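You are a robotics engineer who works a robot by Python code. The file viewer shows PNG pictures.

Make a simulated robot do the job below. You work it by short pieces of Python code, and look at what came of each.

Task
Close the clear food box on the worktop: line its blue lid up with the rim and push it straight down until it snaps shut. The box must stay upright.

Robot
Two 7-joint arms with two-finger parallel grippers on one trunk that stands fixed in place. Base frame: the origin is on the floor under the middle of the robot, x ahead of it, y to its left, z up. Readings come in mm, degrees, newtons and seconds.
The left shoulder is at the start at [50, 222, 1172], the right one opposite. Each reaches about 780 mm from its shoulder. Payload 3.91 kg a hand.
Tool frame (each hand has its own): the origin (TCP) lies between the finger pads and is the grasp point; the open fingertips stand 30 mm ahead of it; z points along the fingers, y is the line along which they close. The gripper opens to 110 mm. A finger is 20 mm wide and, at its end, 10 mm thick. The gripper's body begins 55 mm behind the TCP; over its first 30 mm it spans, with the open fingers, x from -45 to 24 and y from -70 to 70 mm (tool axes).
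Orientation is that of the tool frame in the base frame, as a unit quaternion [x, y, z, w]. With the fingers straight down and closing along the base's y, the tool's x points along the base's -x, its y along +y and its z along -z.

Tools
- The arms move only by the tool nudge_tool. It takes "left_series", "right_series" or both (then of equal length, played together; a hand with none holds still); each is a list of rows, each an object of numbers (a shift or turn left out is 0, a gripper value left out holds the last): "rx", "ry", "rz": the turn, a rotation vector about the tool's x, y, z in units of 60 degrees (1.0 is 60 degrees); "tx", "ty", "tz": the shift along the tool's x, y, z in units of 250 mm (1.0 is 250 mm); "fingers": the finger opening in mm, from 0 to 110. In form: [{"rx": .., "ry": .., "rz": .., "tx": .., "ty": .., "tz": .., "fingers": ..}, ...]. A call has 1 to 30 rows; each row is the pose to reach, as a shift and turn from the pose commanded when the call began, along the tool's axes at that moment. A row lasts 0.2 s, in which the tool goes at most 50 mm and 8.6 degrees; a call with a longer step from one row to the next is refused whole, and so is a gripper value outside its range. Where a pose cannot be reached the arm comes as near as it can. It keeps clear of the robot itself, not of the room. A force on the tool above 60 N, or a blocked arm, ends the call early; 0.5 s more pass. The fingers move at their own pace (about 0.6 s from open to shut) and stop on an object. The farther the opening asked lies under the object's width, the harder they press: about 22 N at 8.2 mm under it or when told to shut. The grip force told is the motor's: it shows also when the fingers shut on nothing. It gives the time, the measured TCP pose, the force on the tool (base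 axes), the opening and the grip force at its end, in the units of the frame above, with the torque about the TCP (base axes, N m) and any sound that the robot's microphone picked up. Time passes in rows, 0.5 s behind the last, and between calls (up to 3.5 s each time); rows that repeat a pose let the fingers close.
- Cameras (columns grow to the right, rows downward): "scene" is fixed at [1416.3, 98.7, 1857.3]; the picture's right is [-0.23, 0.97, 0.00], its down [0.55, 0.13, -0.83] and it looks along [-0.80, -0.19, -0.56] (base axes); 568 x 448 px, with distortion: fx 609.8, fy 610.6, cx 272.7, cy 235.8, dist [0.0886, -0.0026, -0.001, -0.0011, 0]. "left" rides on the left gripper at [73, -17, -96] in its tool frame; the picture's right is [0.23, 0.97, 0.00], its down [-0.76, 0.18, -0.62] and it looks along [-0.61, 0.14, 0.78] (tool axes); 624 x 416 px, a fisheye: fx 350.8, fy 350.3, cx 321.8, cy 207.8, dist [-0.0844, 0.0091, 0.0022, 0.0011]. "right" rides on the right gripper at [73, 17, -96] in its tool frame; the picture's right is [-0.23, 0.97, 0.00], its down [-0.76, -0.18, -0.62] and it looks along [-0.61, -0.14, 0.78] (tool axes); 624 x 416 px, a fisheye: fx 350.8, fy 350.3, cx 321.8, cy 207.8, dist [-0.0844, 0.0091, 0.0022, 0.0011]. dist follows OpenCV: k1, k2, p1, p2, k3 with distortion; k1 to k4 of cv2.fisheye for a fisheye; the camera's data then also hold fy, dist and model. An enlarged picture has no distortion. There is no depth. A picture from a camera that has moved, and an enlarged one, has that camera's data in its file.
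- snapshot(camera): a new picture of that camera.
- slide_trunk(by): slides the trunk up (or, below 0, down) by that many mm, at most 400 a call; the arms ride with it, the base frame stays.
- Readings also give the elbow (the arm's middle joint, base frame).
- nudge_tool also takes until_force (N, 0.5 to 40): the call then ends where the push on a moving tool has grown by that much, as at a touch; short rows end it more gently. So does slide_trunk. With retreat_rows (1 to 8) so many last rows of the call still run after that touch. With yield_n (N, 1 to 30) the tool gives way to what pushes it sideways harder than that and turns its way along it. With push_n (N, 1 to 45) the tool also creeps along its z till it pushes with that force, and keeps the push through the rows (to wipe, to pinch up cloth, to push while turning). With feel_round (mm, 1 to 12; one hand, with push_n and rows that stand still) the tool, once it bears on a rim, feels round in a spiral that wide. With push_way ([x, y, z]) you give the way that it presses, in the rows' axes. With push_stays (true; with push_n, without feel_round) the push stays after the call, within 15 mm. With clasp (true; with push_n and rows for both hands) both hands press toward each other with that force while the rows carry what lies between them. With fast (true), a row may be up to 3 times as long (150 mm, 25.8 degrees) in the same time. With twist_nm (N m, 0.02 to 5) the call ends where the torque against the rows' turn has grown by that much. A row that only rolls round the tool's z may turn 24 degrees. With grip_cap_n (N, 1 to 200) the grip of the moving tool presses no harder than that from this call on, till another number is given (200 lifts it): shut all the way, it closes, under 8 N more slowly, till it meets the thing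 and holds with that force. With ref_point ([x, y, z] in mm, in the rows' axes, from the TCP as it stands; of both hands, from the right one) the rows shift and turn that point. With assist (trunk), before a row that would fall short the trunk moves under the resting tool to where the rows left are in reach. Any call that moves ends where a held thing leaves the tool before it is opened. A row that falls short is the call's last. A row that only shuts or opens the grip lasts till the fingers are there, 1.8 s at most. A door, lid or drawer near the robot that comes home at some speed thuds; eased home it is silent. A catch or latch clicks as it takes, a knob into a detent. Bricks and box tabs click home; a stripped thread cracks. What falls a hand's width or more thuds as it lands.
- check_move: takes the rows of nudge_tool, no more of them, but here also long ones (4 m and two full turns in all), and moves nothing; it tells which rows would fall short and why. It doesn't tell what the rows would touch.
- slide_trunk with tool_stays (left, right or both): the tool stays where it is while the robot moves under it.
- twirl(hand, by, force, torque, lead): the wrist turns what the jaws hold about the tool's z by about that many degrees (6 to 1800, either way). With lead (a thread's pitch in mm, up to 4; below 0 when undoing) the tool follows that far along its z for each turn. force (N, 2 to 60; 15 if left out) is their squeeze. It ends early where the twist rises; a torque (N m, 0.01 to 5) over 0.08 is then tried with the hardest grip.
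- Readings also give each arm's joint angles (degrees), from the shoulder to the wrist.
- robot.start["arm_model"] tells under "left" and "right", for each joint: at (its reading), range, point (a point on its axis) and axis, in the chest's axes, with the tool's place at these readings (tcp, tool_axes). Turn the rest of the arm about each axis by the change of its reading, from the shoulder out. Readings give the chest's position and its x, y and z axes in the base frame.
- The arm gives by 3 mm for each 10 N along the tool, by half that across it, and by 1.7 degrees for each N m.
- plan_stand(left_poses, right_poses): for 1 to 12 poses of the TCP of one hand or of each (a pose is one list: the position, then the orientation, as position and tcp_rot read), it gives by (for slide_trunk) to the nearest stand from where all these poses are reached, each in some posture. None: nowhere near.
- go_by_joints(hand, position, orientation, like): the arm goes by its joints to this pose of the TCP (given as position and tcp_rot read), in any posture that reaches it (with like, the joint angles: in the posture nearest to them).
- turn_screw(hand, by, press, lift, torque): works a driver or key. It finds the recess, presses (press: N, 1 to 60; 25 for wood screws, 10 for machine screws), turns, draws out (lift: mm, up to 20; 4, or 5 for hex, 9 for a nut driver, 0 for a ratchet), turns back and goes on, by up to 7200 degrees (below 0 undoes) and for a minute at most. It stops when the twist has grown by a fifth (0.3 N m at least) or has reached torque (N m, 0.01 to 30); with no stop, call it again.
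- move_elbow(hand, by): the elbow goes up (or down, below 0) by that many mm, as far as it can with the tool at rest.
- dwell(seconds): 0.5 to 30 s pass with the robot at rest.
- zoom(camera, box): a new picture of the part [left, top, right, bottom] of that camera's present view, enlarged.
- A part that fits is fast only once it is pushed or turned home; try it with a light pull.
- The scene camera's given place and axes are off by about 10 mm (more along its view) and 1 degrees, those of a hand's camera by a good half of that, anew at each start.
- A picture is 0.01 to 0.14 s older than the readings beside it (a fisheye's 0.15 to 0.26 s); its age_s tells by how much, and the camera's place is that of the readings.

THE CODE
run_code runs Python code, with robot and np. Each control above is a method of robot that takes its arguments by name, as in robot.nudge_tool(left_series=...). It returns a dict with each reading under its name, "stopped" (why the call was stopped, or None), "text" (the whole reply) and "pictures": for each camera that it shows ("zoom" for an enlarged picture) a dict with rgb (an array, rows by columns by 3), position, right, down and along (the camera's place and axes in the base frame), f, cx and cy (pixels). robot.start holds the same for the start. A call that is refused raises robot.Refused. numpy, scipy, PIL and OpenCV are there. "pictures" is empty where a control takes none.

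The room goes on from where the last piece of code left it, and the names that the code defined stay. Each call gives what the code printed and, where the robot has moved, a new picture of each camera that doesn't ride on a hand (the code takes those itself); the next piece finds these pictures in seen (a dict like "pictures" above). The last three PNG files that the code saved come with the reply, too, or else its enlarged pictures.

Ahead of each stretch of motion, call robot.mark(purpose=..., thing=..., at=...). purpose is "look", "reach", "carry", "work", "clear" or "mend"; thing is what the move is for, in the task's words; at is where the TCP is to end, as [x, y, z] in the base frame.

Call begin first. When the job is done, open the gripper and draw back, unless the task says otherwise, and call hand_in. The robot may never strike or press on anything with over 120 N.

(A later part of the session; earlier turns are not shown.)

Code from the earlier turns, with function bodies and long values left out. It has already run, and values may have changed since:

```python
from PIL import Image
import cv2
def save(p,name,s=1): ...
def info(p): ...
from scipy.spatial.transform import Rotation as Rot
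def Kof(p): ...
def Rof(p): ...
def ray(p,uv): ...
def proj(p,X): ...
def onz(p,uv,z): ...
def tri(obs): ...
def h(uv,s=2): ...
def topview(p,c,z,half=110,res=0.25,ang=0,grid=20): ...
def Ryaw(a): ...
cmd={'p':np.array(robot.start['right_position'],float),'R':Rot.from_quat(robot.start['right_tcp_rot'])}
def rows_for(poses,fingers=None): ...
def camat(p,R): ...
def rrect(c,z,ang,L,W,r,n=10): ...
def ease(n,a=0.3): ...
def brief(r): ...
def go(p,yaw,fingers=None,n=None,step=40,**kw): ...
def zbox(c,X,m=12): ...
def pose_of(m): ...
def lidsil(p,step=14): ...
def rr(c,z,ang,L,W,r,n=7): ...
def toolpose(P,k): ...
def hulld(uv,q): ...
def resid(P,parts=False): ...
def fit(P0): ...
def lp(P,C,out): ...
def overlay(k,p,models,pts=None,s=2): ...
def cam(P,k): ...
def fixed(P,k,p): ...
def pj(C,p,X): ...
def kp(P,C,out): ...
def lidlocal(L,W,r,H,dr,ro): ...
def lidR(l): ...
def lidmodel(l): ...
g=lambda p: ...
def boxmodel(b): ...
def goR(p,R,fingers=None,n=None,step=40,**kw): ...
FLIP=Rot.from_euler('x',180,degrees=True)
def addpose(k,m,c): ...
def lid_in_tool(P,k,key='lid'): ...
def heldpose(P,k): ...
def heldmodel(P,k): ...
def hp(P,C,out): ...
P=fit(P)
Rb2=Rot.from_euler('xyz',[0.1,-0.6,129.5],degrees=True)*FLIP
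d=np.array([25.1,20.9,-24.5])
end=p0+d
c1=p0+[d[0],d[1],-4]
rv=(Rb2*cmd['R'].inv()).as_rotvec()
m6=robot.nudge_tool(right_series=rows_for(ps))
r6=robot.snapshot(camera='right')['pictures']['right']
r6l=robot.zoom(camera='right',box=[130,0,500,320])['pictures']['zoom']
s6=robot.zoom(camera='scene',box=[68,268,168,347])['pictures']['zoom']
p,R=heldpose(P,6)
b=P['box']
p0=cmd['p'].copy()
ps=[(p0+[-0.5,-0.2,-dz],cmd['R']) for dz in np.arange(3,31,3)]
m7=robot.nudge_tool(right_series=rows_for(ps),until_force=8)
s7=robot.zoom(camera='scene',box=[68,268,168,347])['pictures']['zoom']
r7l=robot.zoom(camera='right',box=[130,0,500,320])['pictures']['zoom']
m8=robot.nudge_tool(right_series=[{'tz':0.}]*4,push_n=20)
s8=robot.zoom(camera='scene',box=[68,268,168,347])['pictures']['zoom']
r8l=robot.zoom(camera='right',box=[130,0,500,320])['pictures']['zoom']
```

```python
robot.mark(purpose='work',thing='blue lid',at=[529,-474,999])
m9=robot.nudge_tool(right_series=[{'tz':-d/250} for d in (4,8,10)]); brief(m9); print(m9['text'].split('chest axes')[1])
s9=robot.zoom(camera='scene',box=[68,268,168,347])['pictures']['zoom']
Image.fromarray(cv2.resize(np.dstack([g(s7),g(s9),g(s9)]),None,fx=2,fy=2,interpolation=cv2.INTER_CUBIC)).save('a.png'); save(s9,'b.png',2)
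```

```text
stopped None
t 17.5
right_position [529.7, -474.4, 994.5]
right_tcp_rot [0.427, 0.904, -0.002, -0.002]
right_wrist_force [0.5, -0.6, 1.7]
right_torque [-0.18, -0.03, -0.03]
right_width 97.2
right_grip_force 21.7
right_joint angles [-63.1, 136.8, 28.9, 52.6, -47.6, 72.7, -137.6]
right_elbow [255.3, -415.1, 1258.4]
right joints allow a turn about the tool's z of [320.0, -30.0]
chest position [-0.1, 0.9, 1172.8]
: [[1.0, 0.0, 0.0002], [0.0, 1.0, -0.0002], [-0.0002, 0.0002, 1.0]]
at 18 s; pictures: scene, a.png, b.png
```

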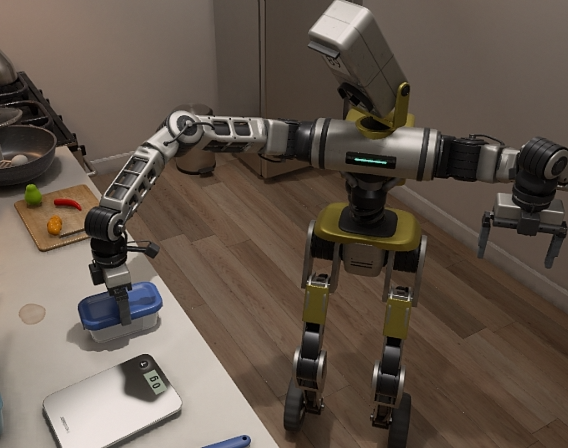

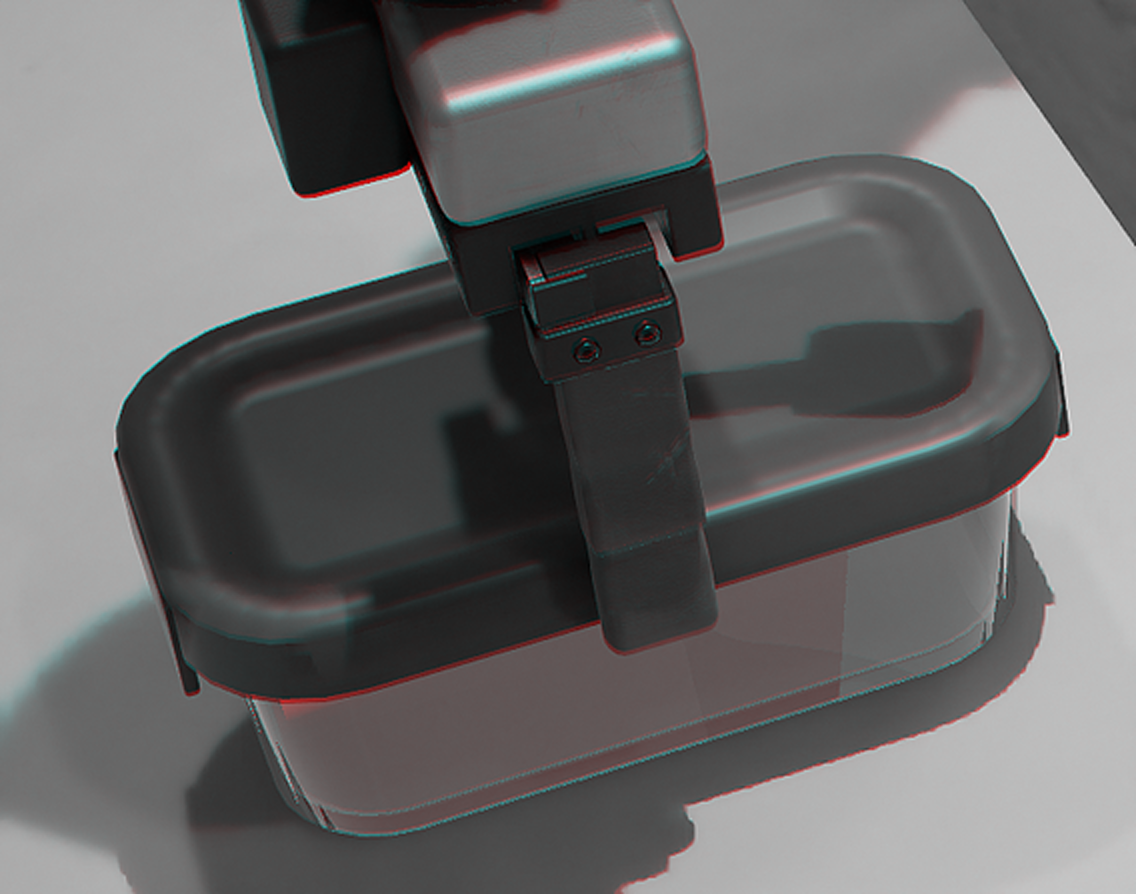

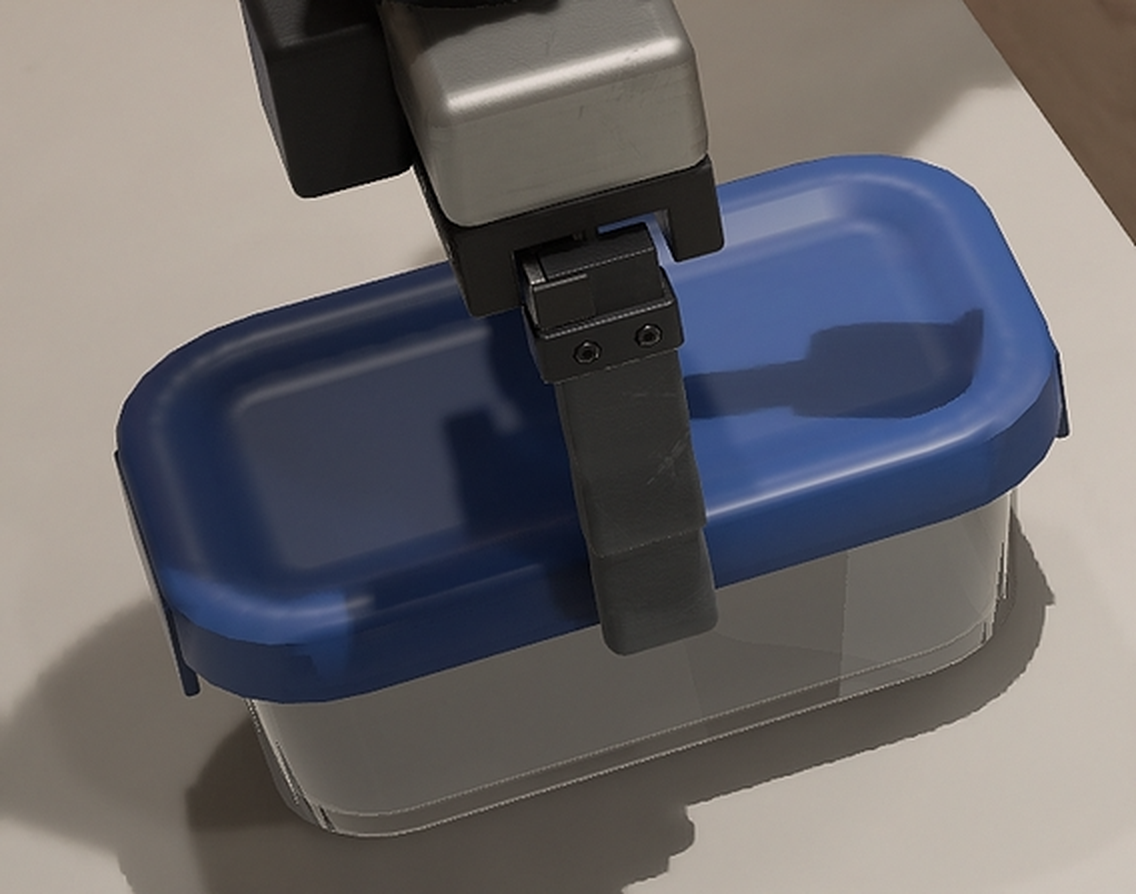

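```python
m10=robot.nudge_tool(right_series=[{'tz':-d/250} for d in (3,6)]); brief(m10); print(m10['text'].split('chest axes')[1])
s10=robot.zoom(camera='scene',box=[68,268,168,347])['pictures']['zoom']
Image.fromarray(cv2.resize(np.dstack([g(s9),g(s10),g(s10)]),None,fx=2,fy=2,interpolation=cv2.INTER_CUBIC)).save('a.png'); save(s10,'b.png',2)
```

```text
stopped None
t 18.4
right_position [529.6, -472.9, 998.8]
right_tcp_rot [0.427, 0.904, 0.001, -0.004]
right_wrist_force [-0.9, -0.3, -0.3]
right_torque [-0.02, 0.0, 0.01]
right_width 97.2
right_grip_force 22.4
right_joint angles [-62.7, 136.7, 29.0, 52.1, -47.3, 73.6, -138.1]
right_elbow [254.4, -416.8, 1259.7]
right joints allow a turn about the tool's z of [320.0, -30.0]
chest position [0.2, 0.6, 1173.0]
: [[1.0, 0.0, -0.0002], [0.0, 1.0, 0.0001], [0.0002, -0.0001, 1.0]]
at 18 s; pictures: scene, a.png, b.png
```

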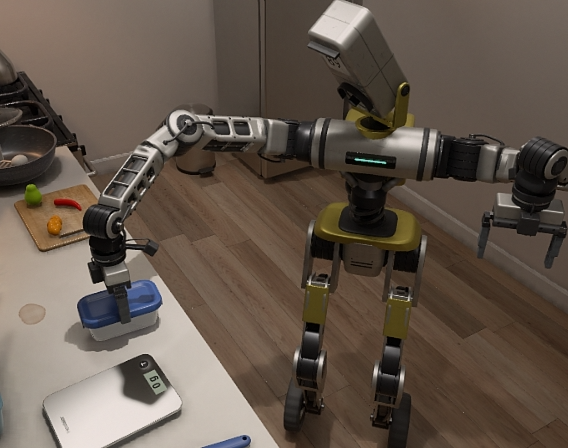

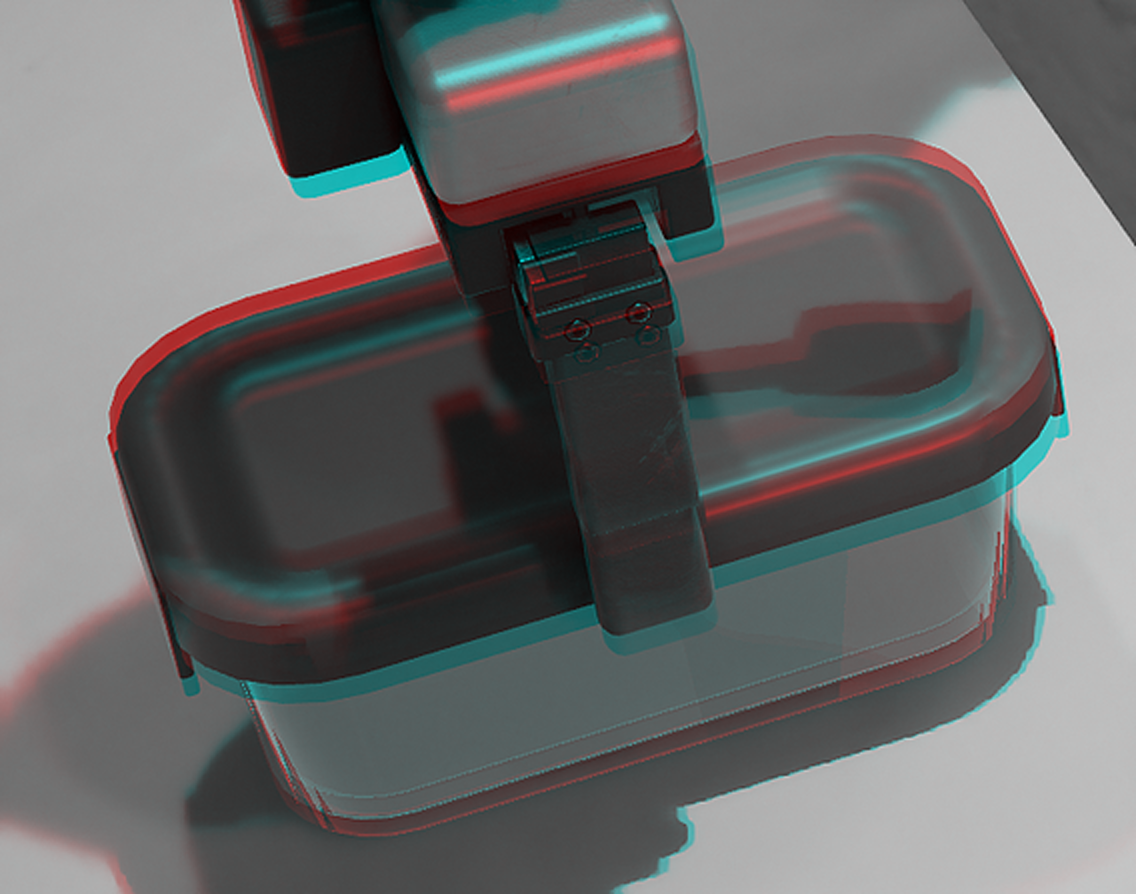

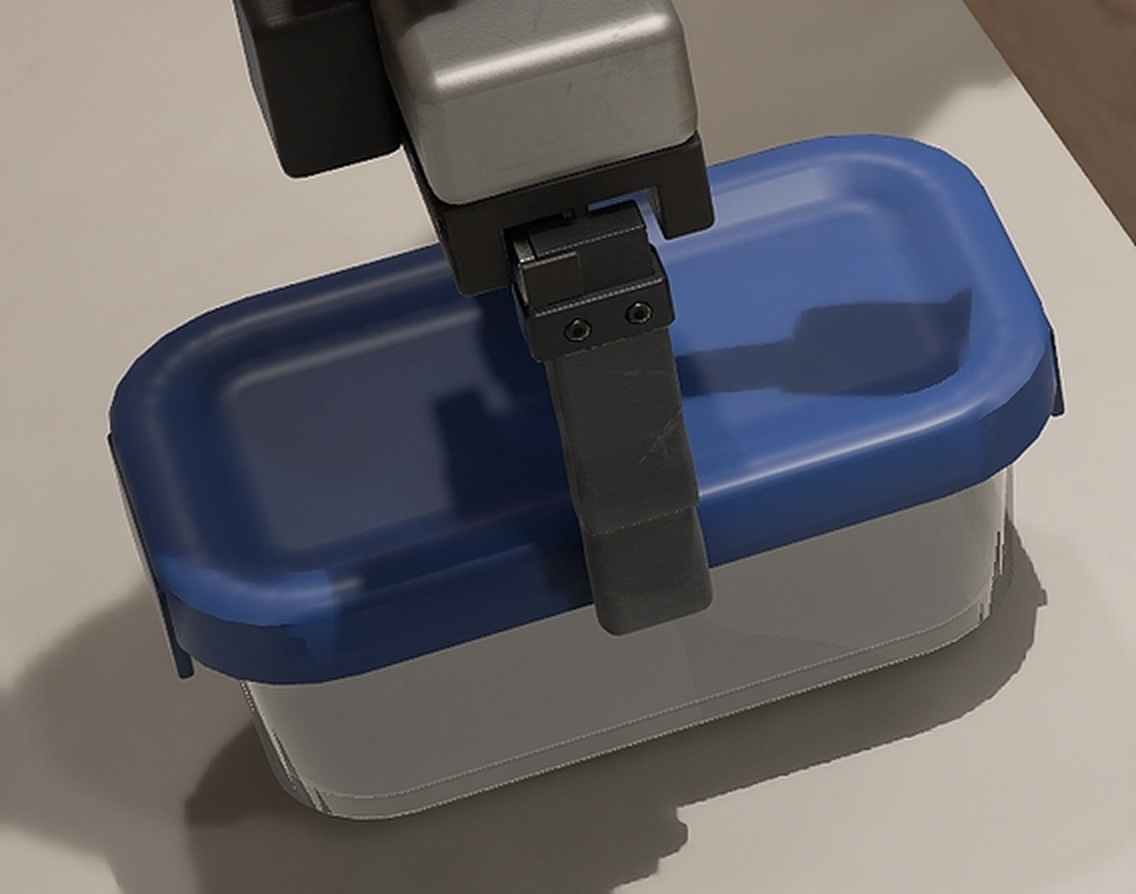

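```python
robot.mark(purpose='carry',thing='clear food box',at=[529,-474,994])
m11=robot.nudge_tool(right_series=[{'tz':d/250} for d in (3.5,6)]); brief(m11)
assert m11['stopped'] is None and m11['right_position'][2]<996
robot.mark(purpose='clear',thing='blue lid',at=[497,-436,1115])
rows=[{'fingers':110.}]+[{'tz':-z/250,'tx':x/250,'fingers':110.} for z,x in ((8,0),(28,0),(56,6),(84,19),(105,35),(117,46),(121,50))]
m12=robot.nudge_tool(right_series=rows); brief(m12); print(m12['text'].split('chest axes')[1])
s12=robot.zoom(camera='scene',box=[68,268,168,347])['pictures']['zoom']
r12=robot.snapshot(camera='right')['pictures']['right']
Image.fromarray(cv2.resize(np.dstack([g(s9),g(s12),g(s12)]),None,fx=1.5,fy=1.5,interpolation=cv2.INTER_CUBIC)).save('a.png'); save(s12,'b.png',2); save(r12,'c.png',1.5)
```

```text
stopped None
t 19.2
right_position [530.5, -472.3, 993.2]
right_tcp_rot [0.427, 0.904, -0.001, -0.004]
right_wrist_force [0.3, 0.8, 2.0]
right_torque [-0.11, 0.03, -0.02]
right_width 97.2
right_grip_force 22.1
right_joint angles [-63.3, 136.8, 29.0, 52.2, -47.3, 73.0, -137.9]
right_elbow [260.3, -420.6, 1258.2]
right joints allow a turn about the tool's z of [320.0, -30.0]
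chest position [-0.1, 0.9, 1173.1]
stopped None
t 21.3
right_position [498.5, -436.0, 1114.7]
right_tcp_rot [0.428, 0.904, 0.0, -0.003]
right_wrist_force [0.7, 0.4, 0.2]
right_torque [0.0, 0.02, -0.02]
right_width 110.0
right_grip_force 0.0
right_joint angles [-42.3, 136.5, 26.1, 64.9, -49.2, 83.7, -129.7]
right_elbow [211.3, -417.8, 1324.4]
right joints allow a turn about the tool's z of [310.0, -40.0]
chest position [0.1, 0.8, 1173.0]
: [[1.0, 0.0, 0.0001], [0.0, 1.0, -0.0001], [-0.0001, 0.0001, 1.0]]
at 21 s; pictures: scene, a.png, b.png, c.png
```

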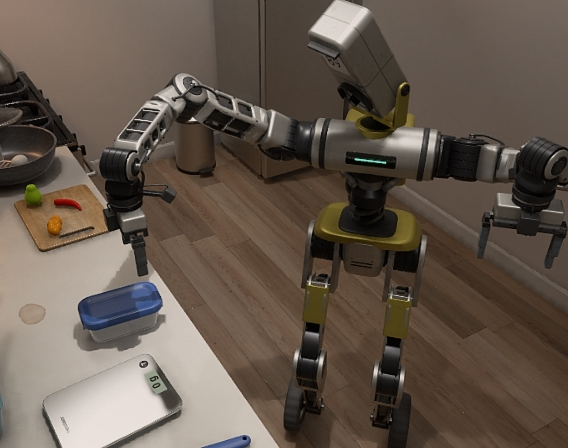

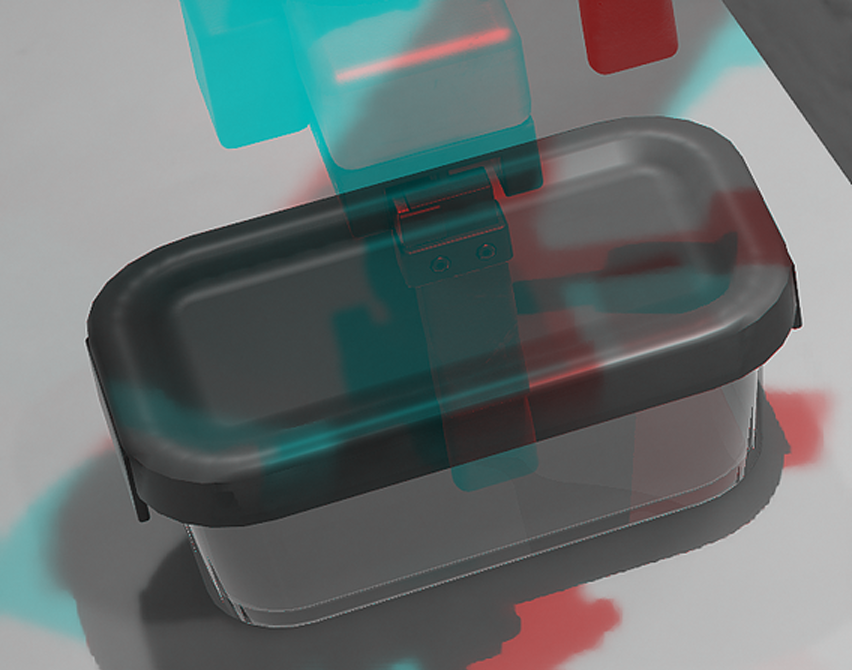

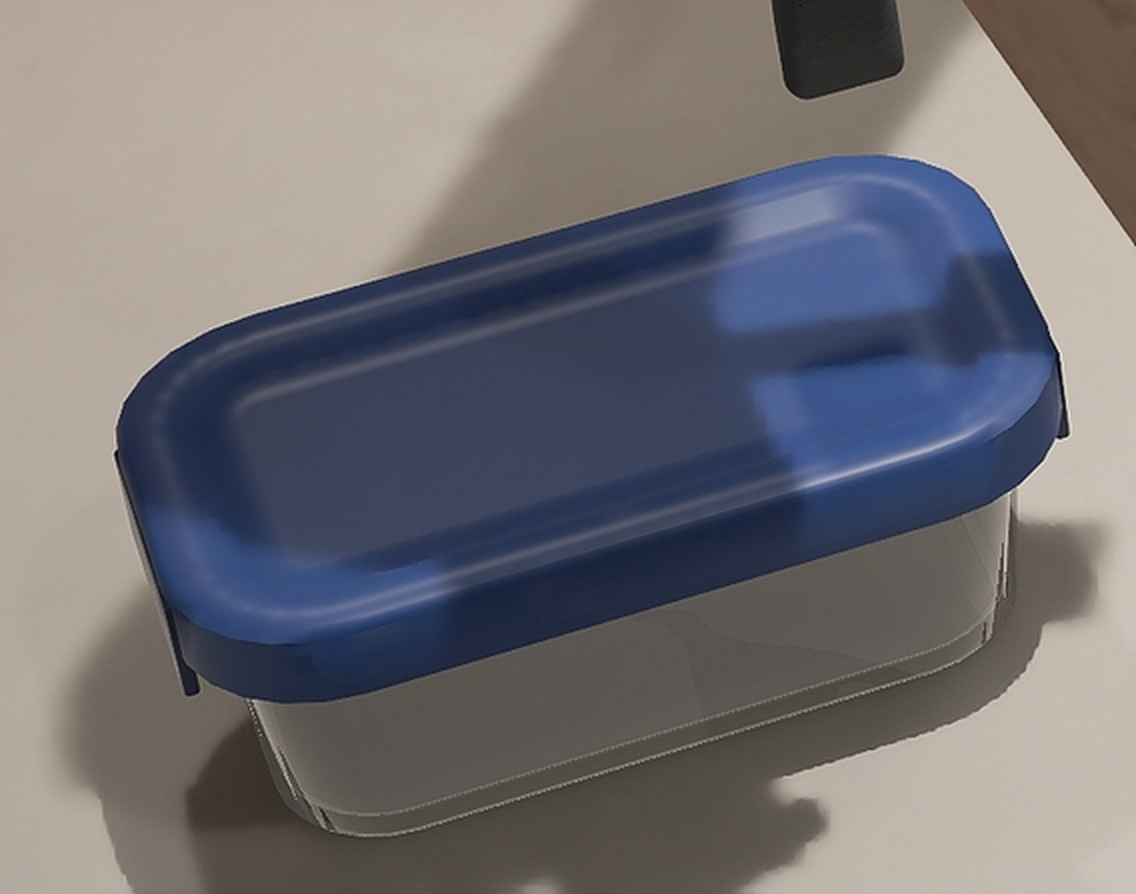

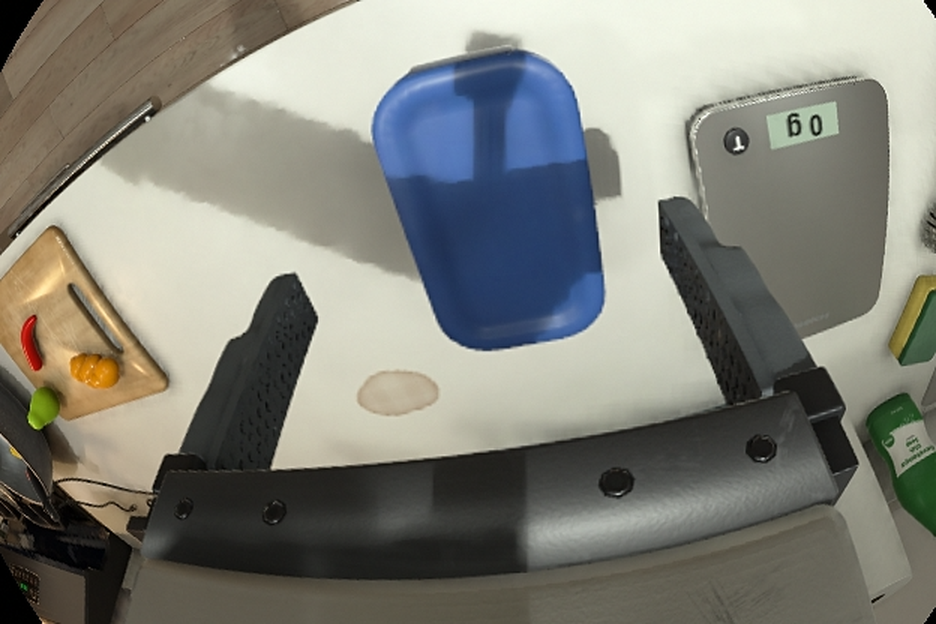

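Request:
hand_in()

```text
Handed in.
```

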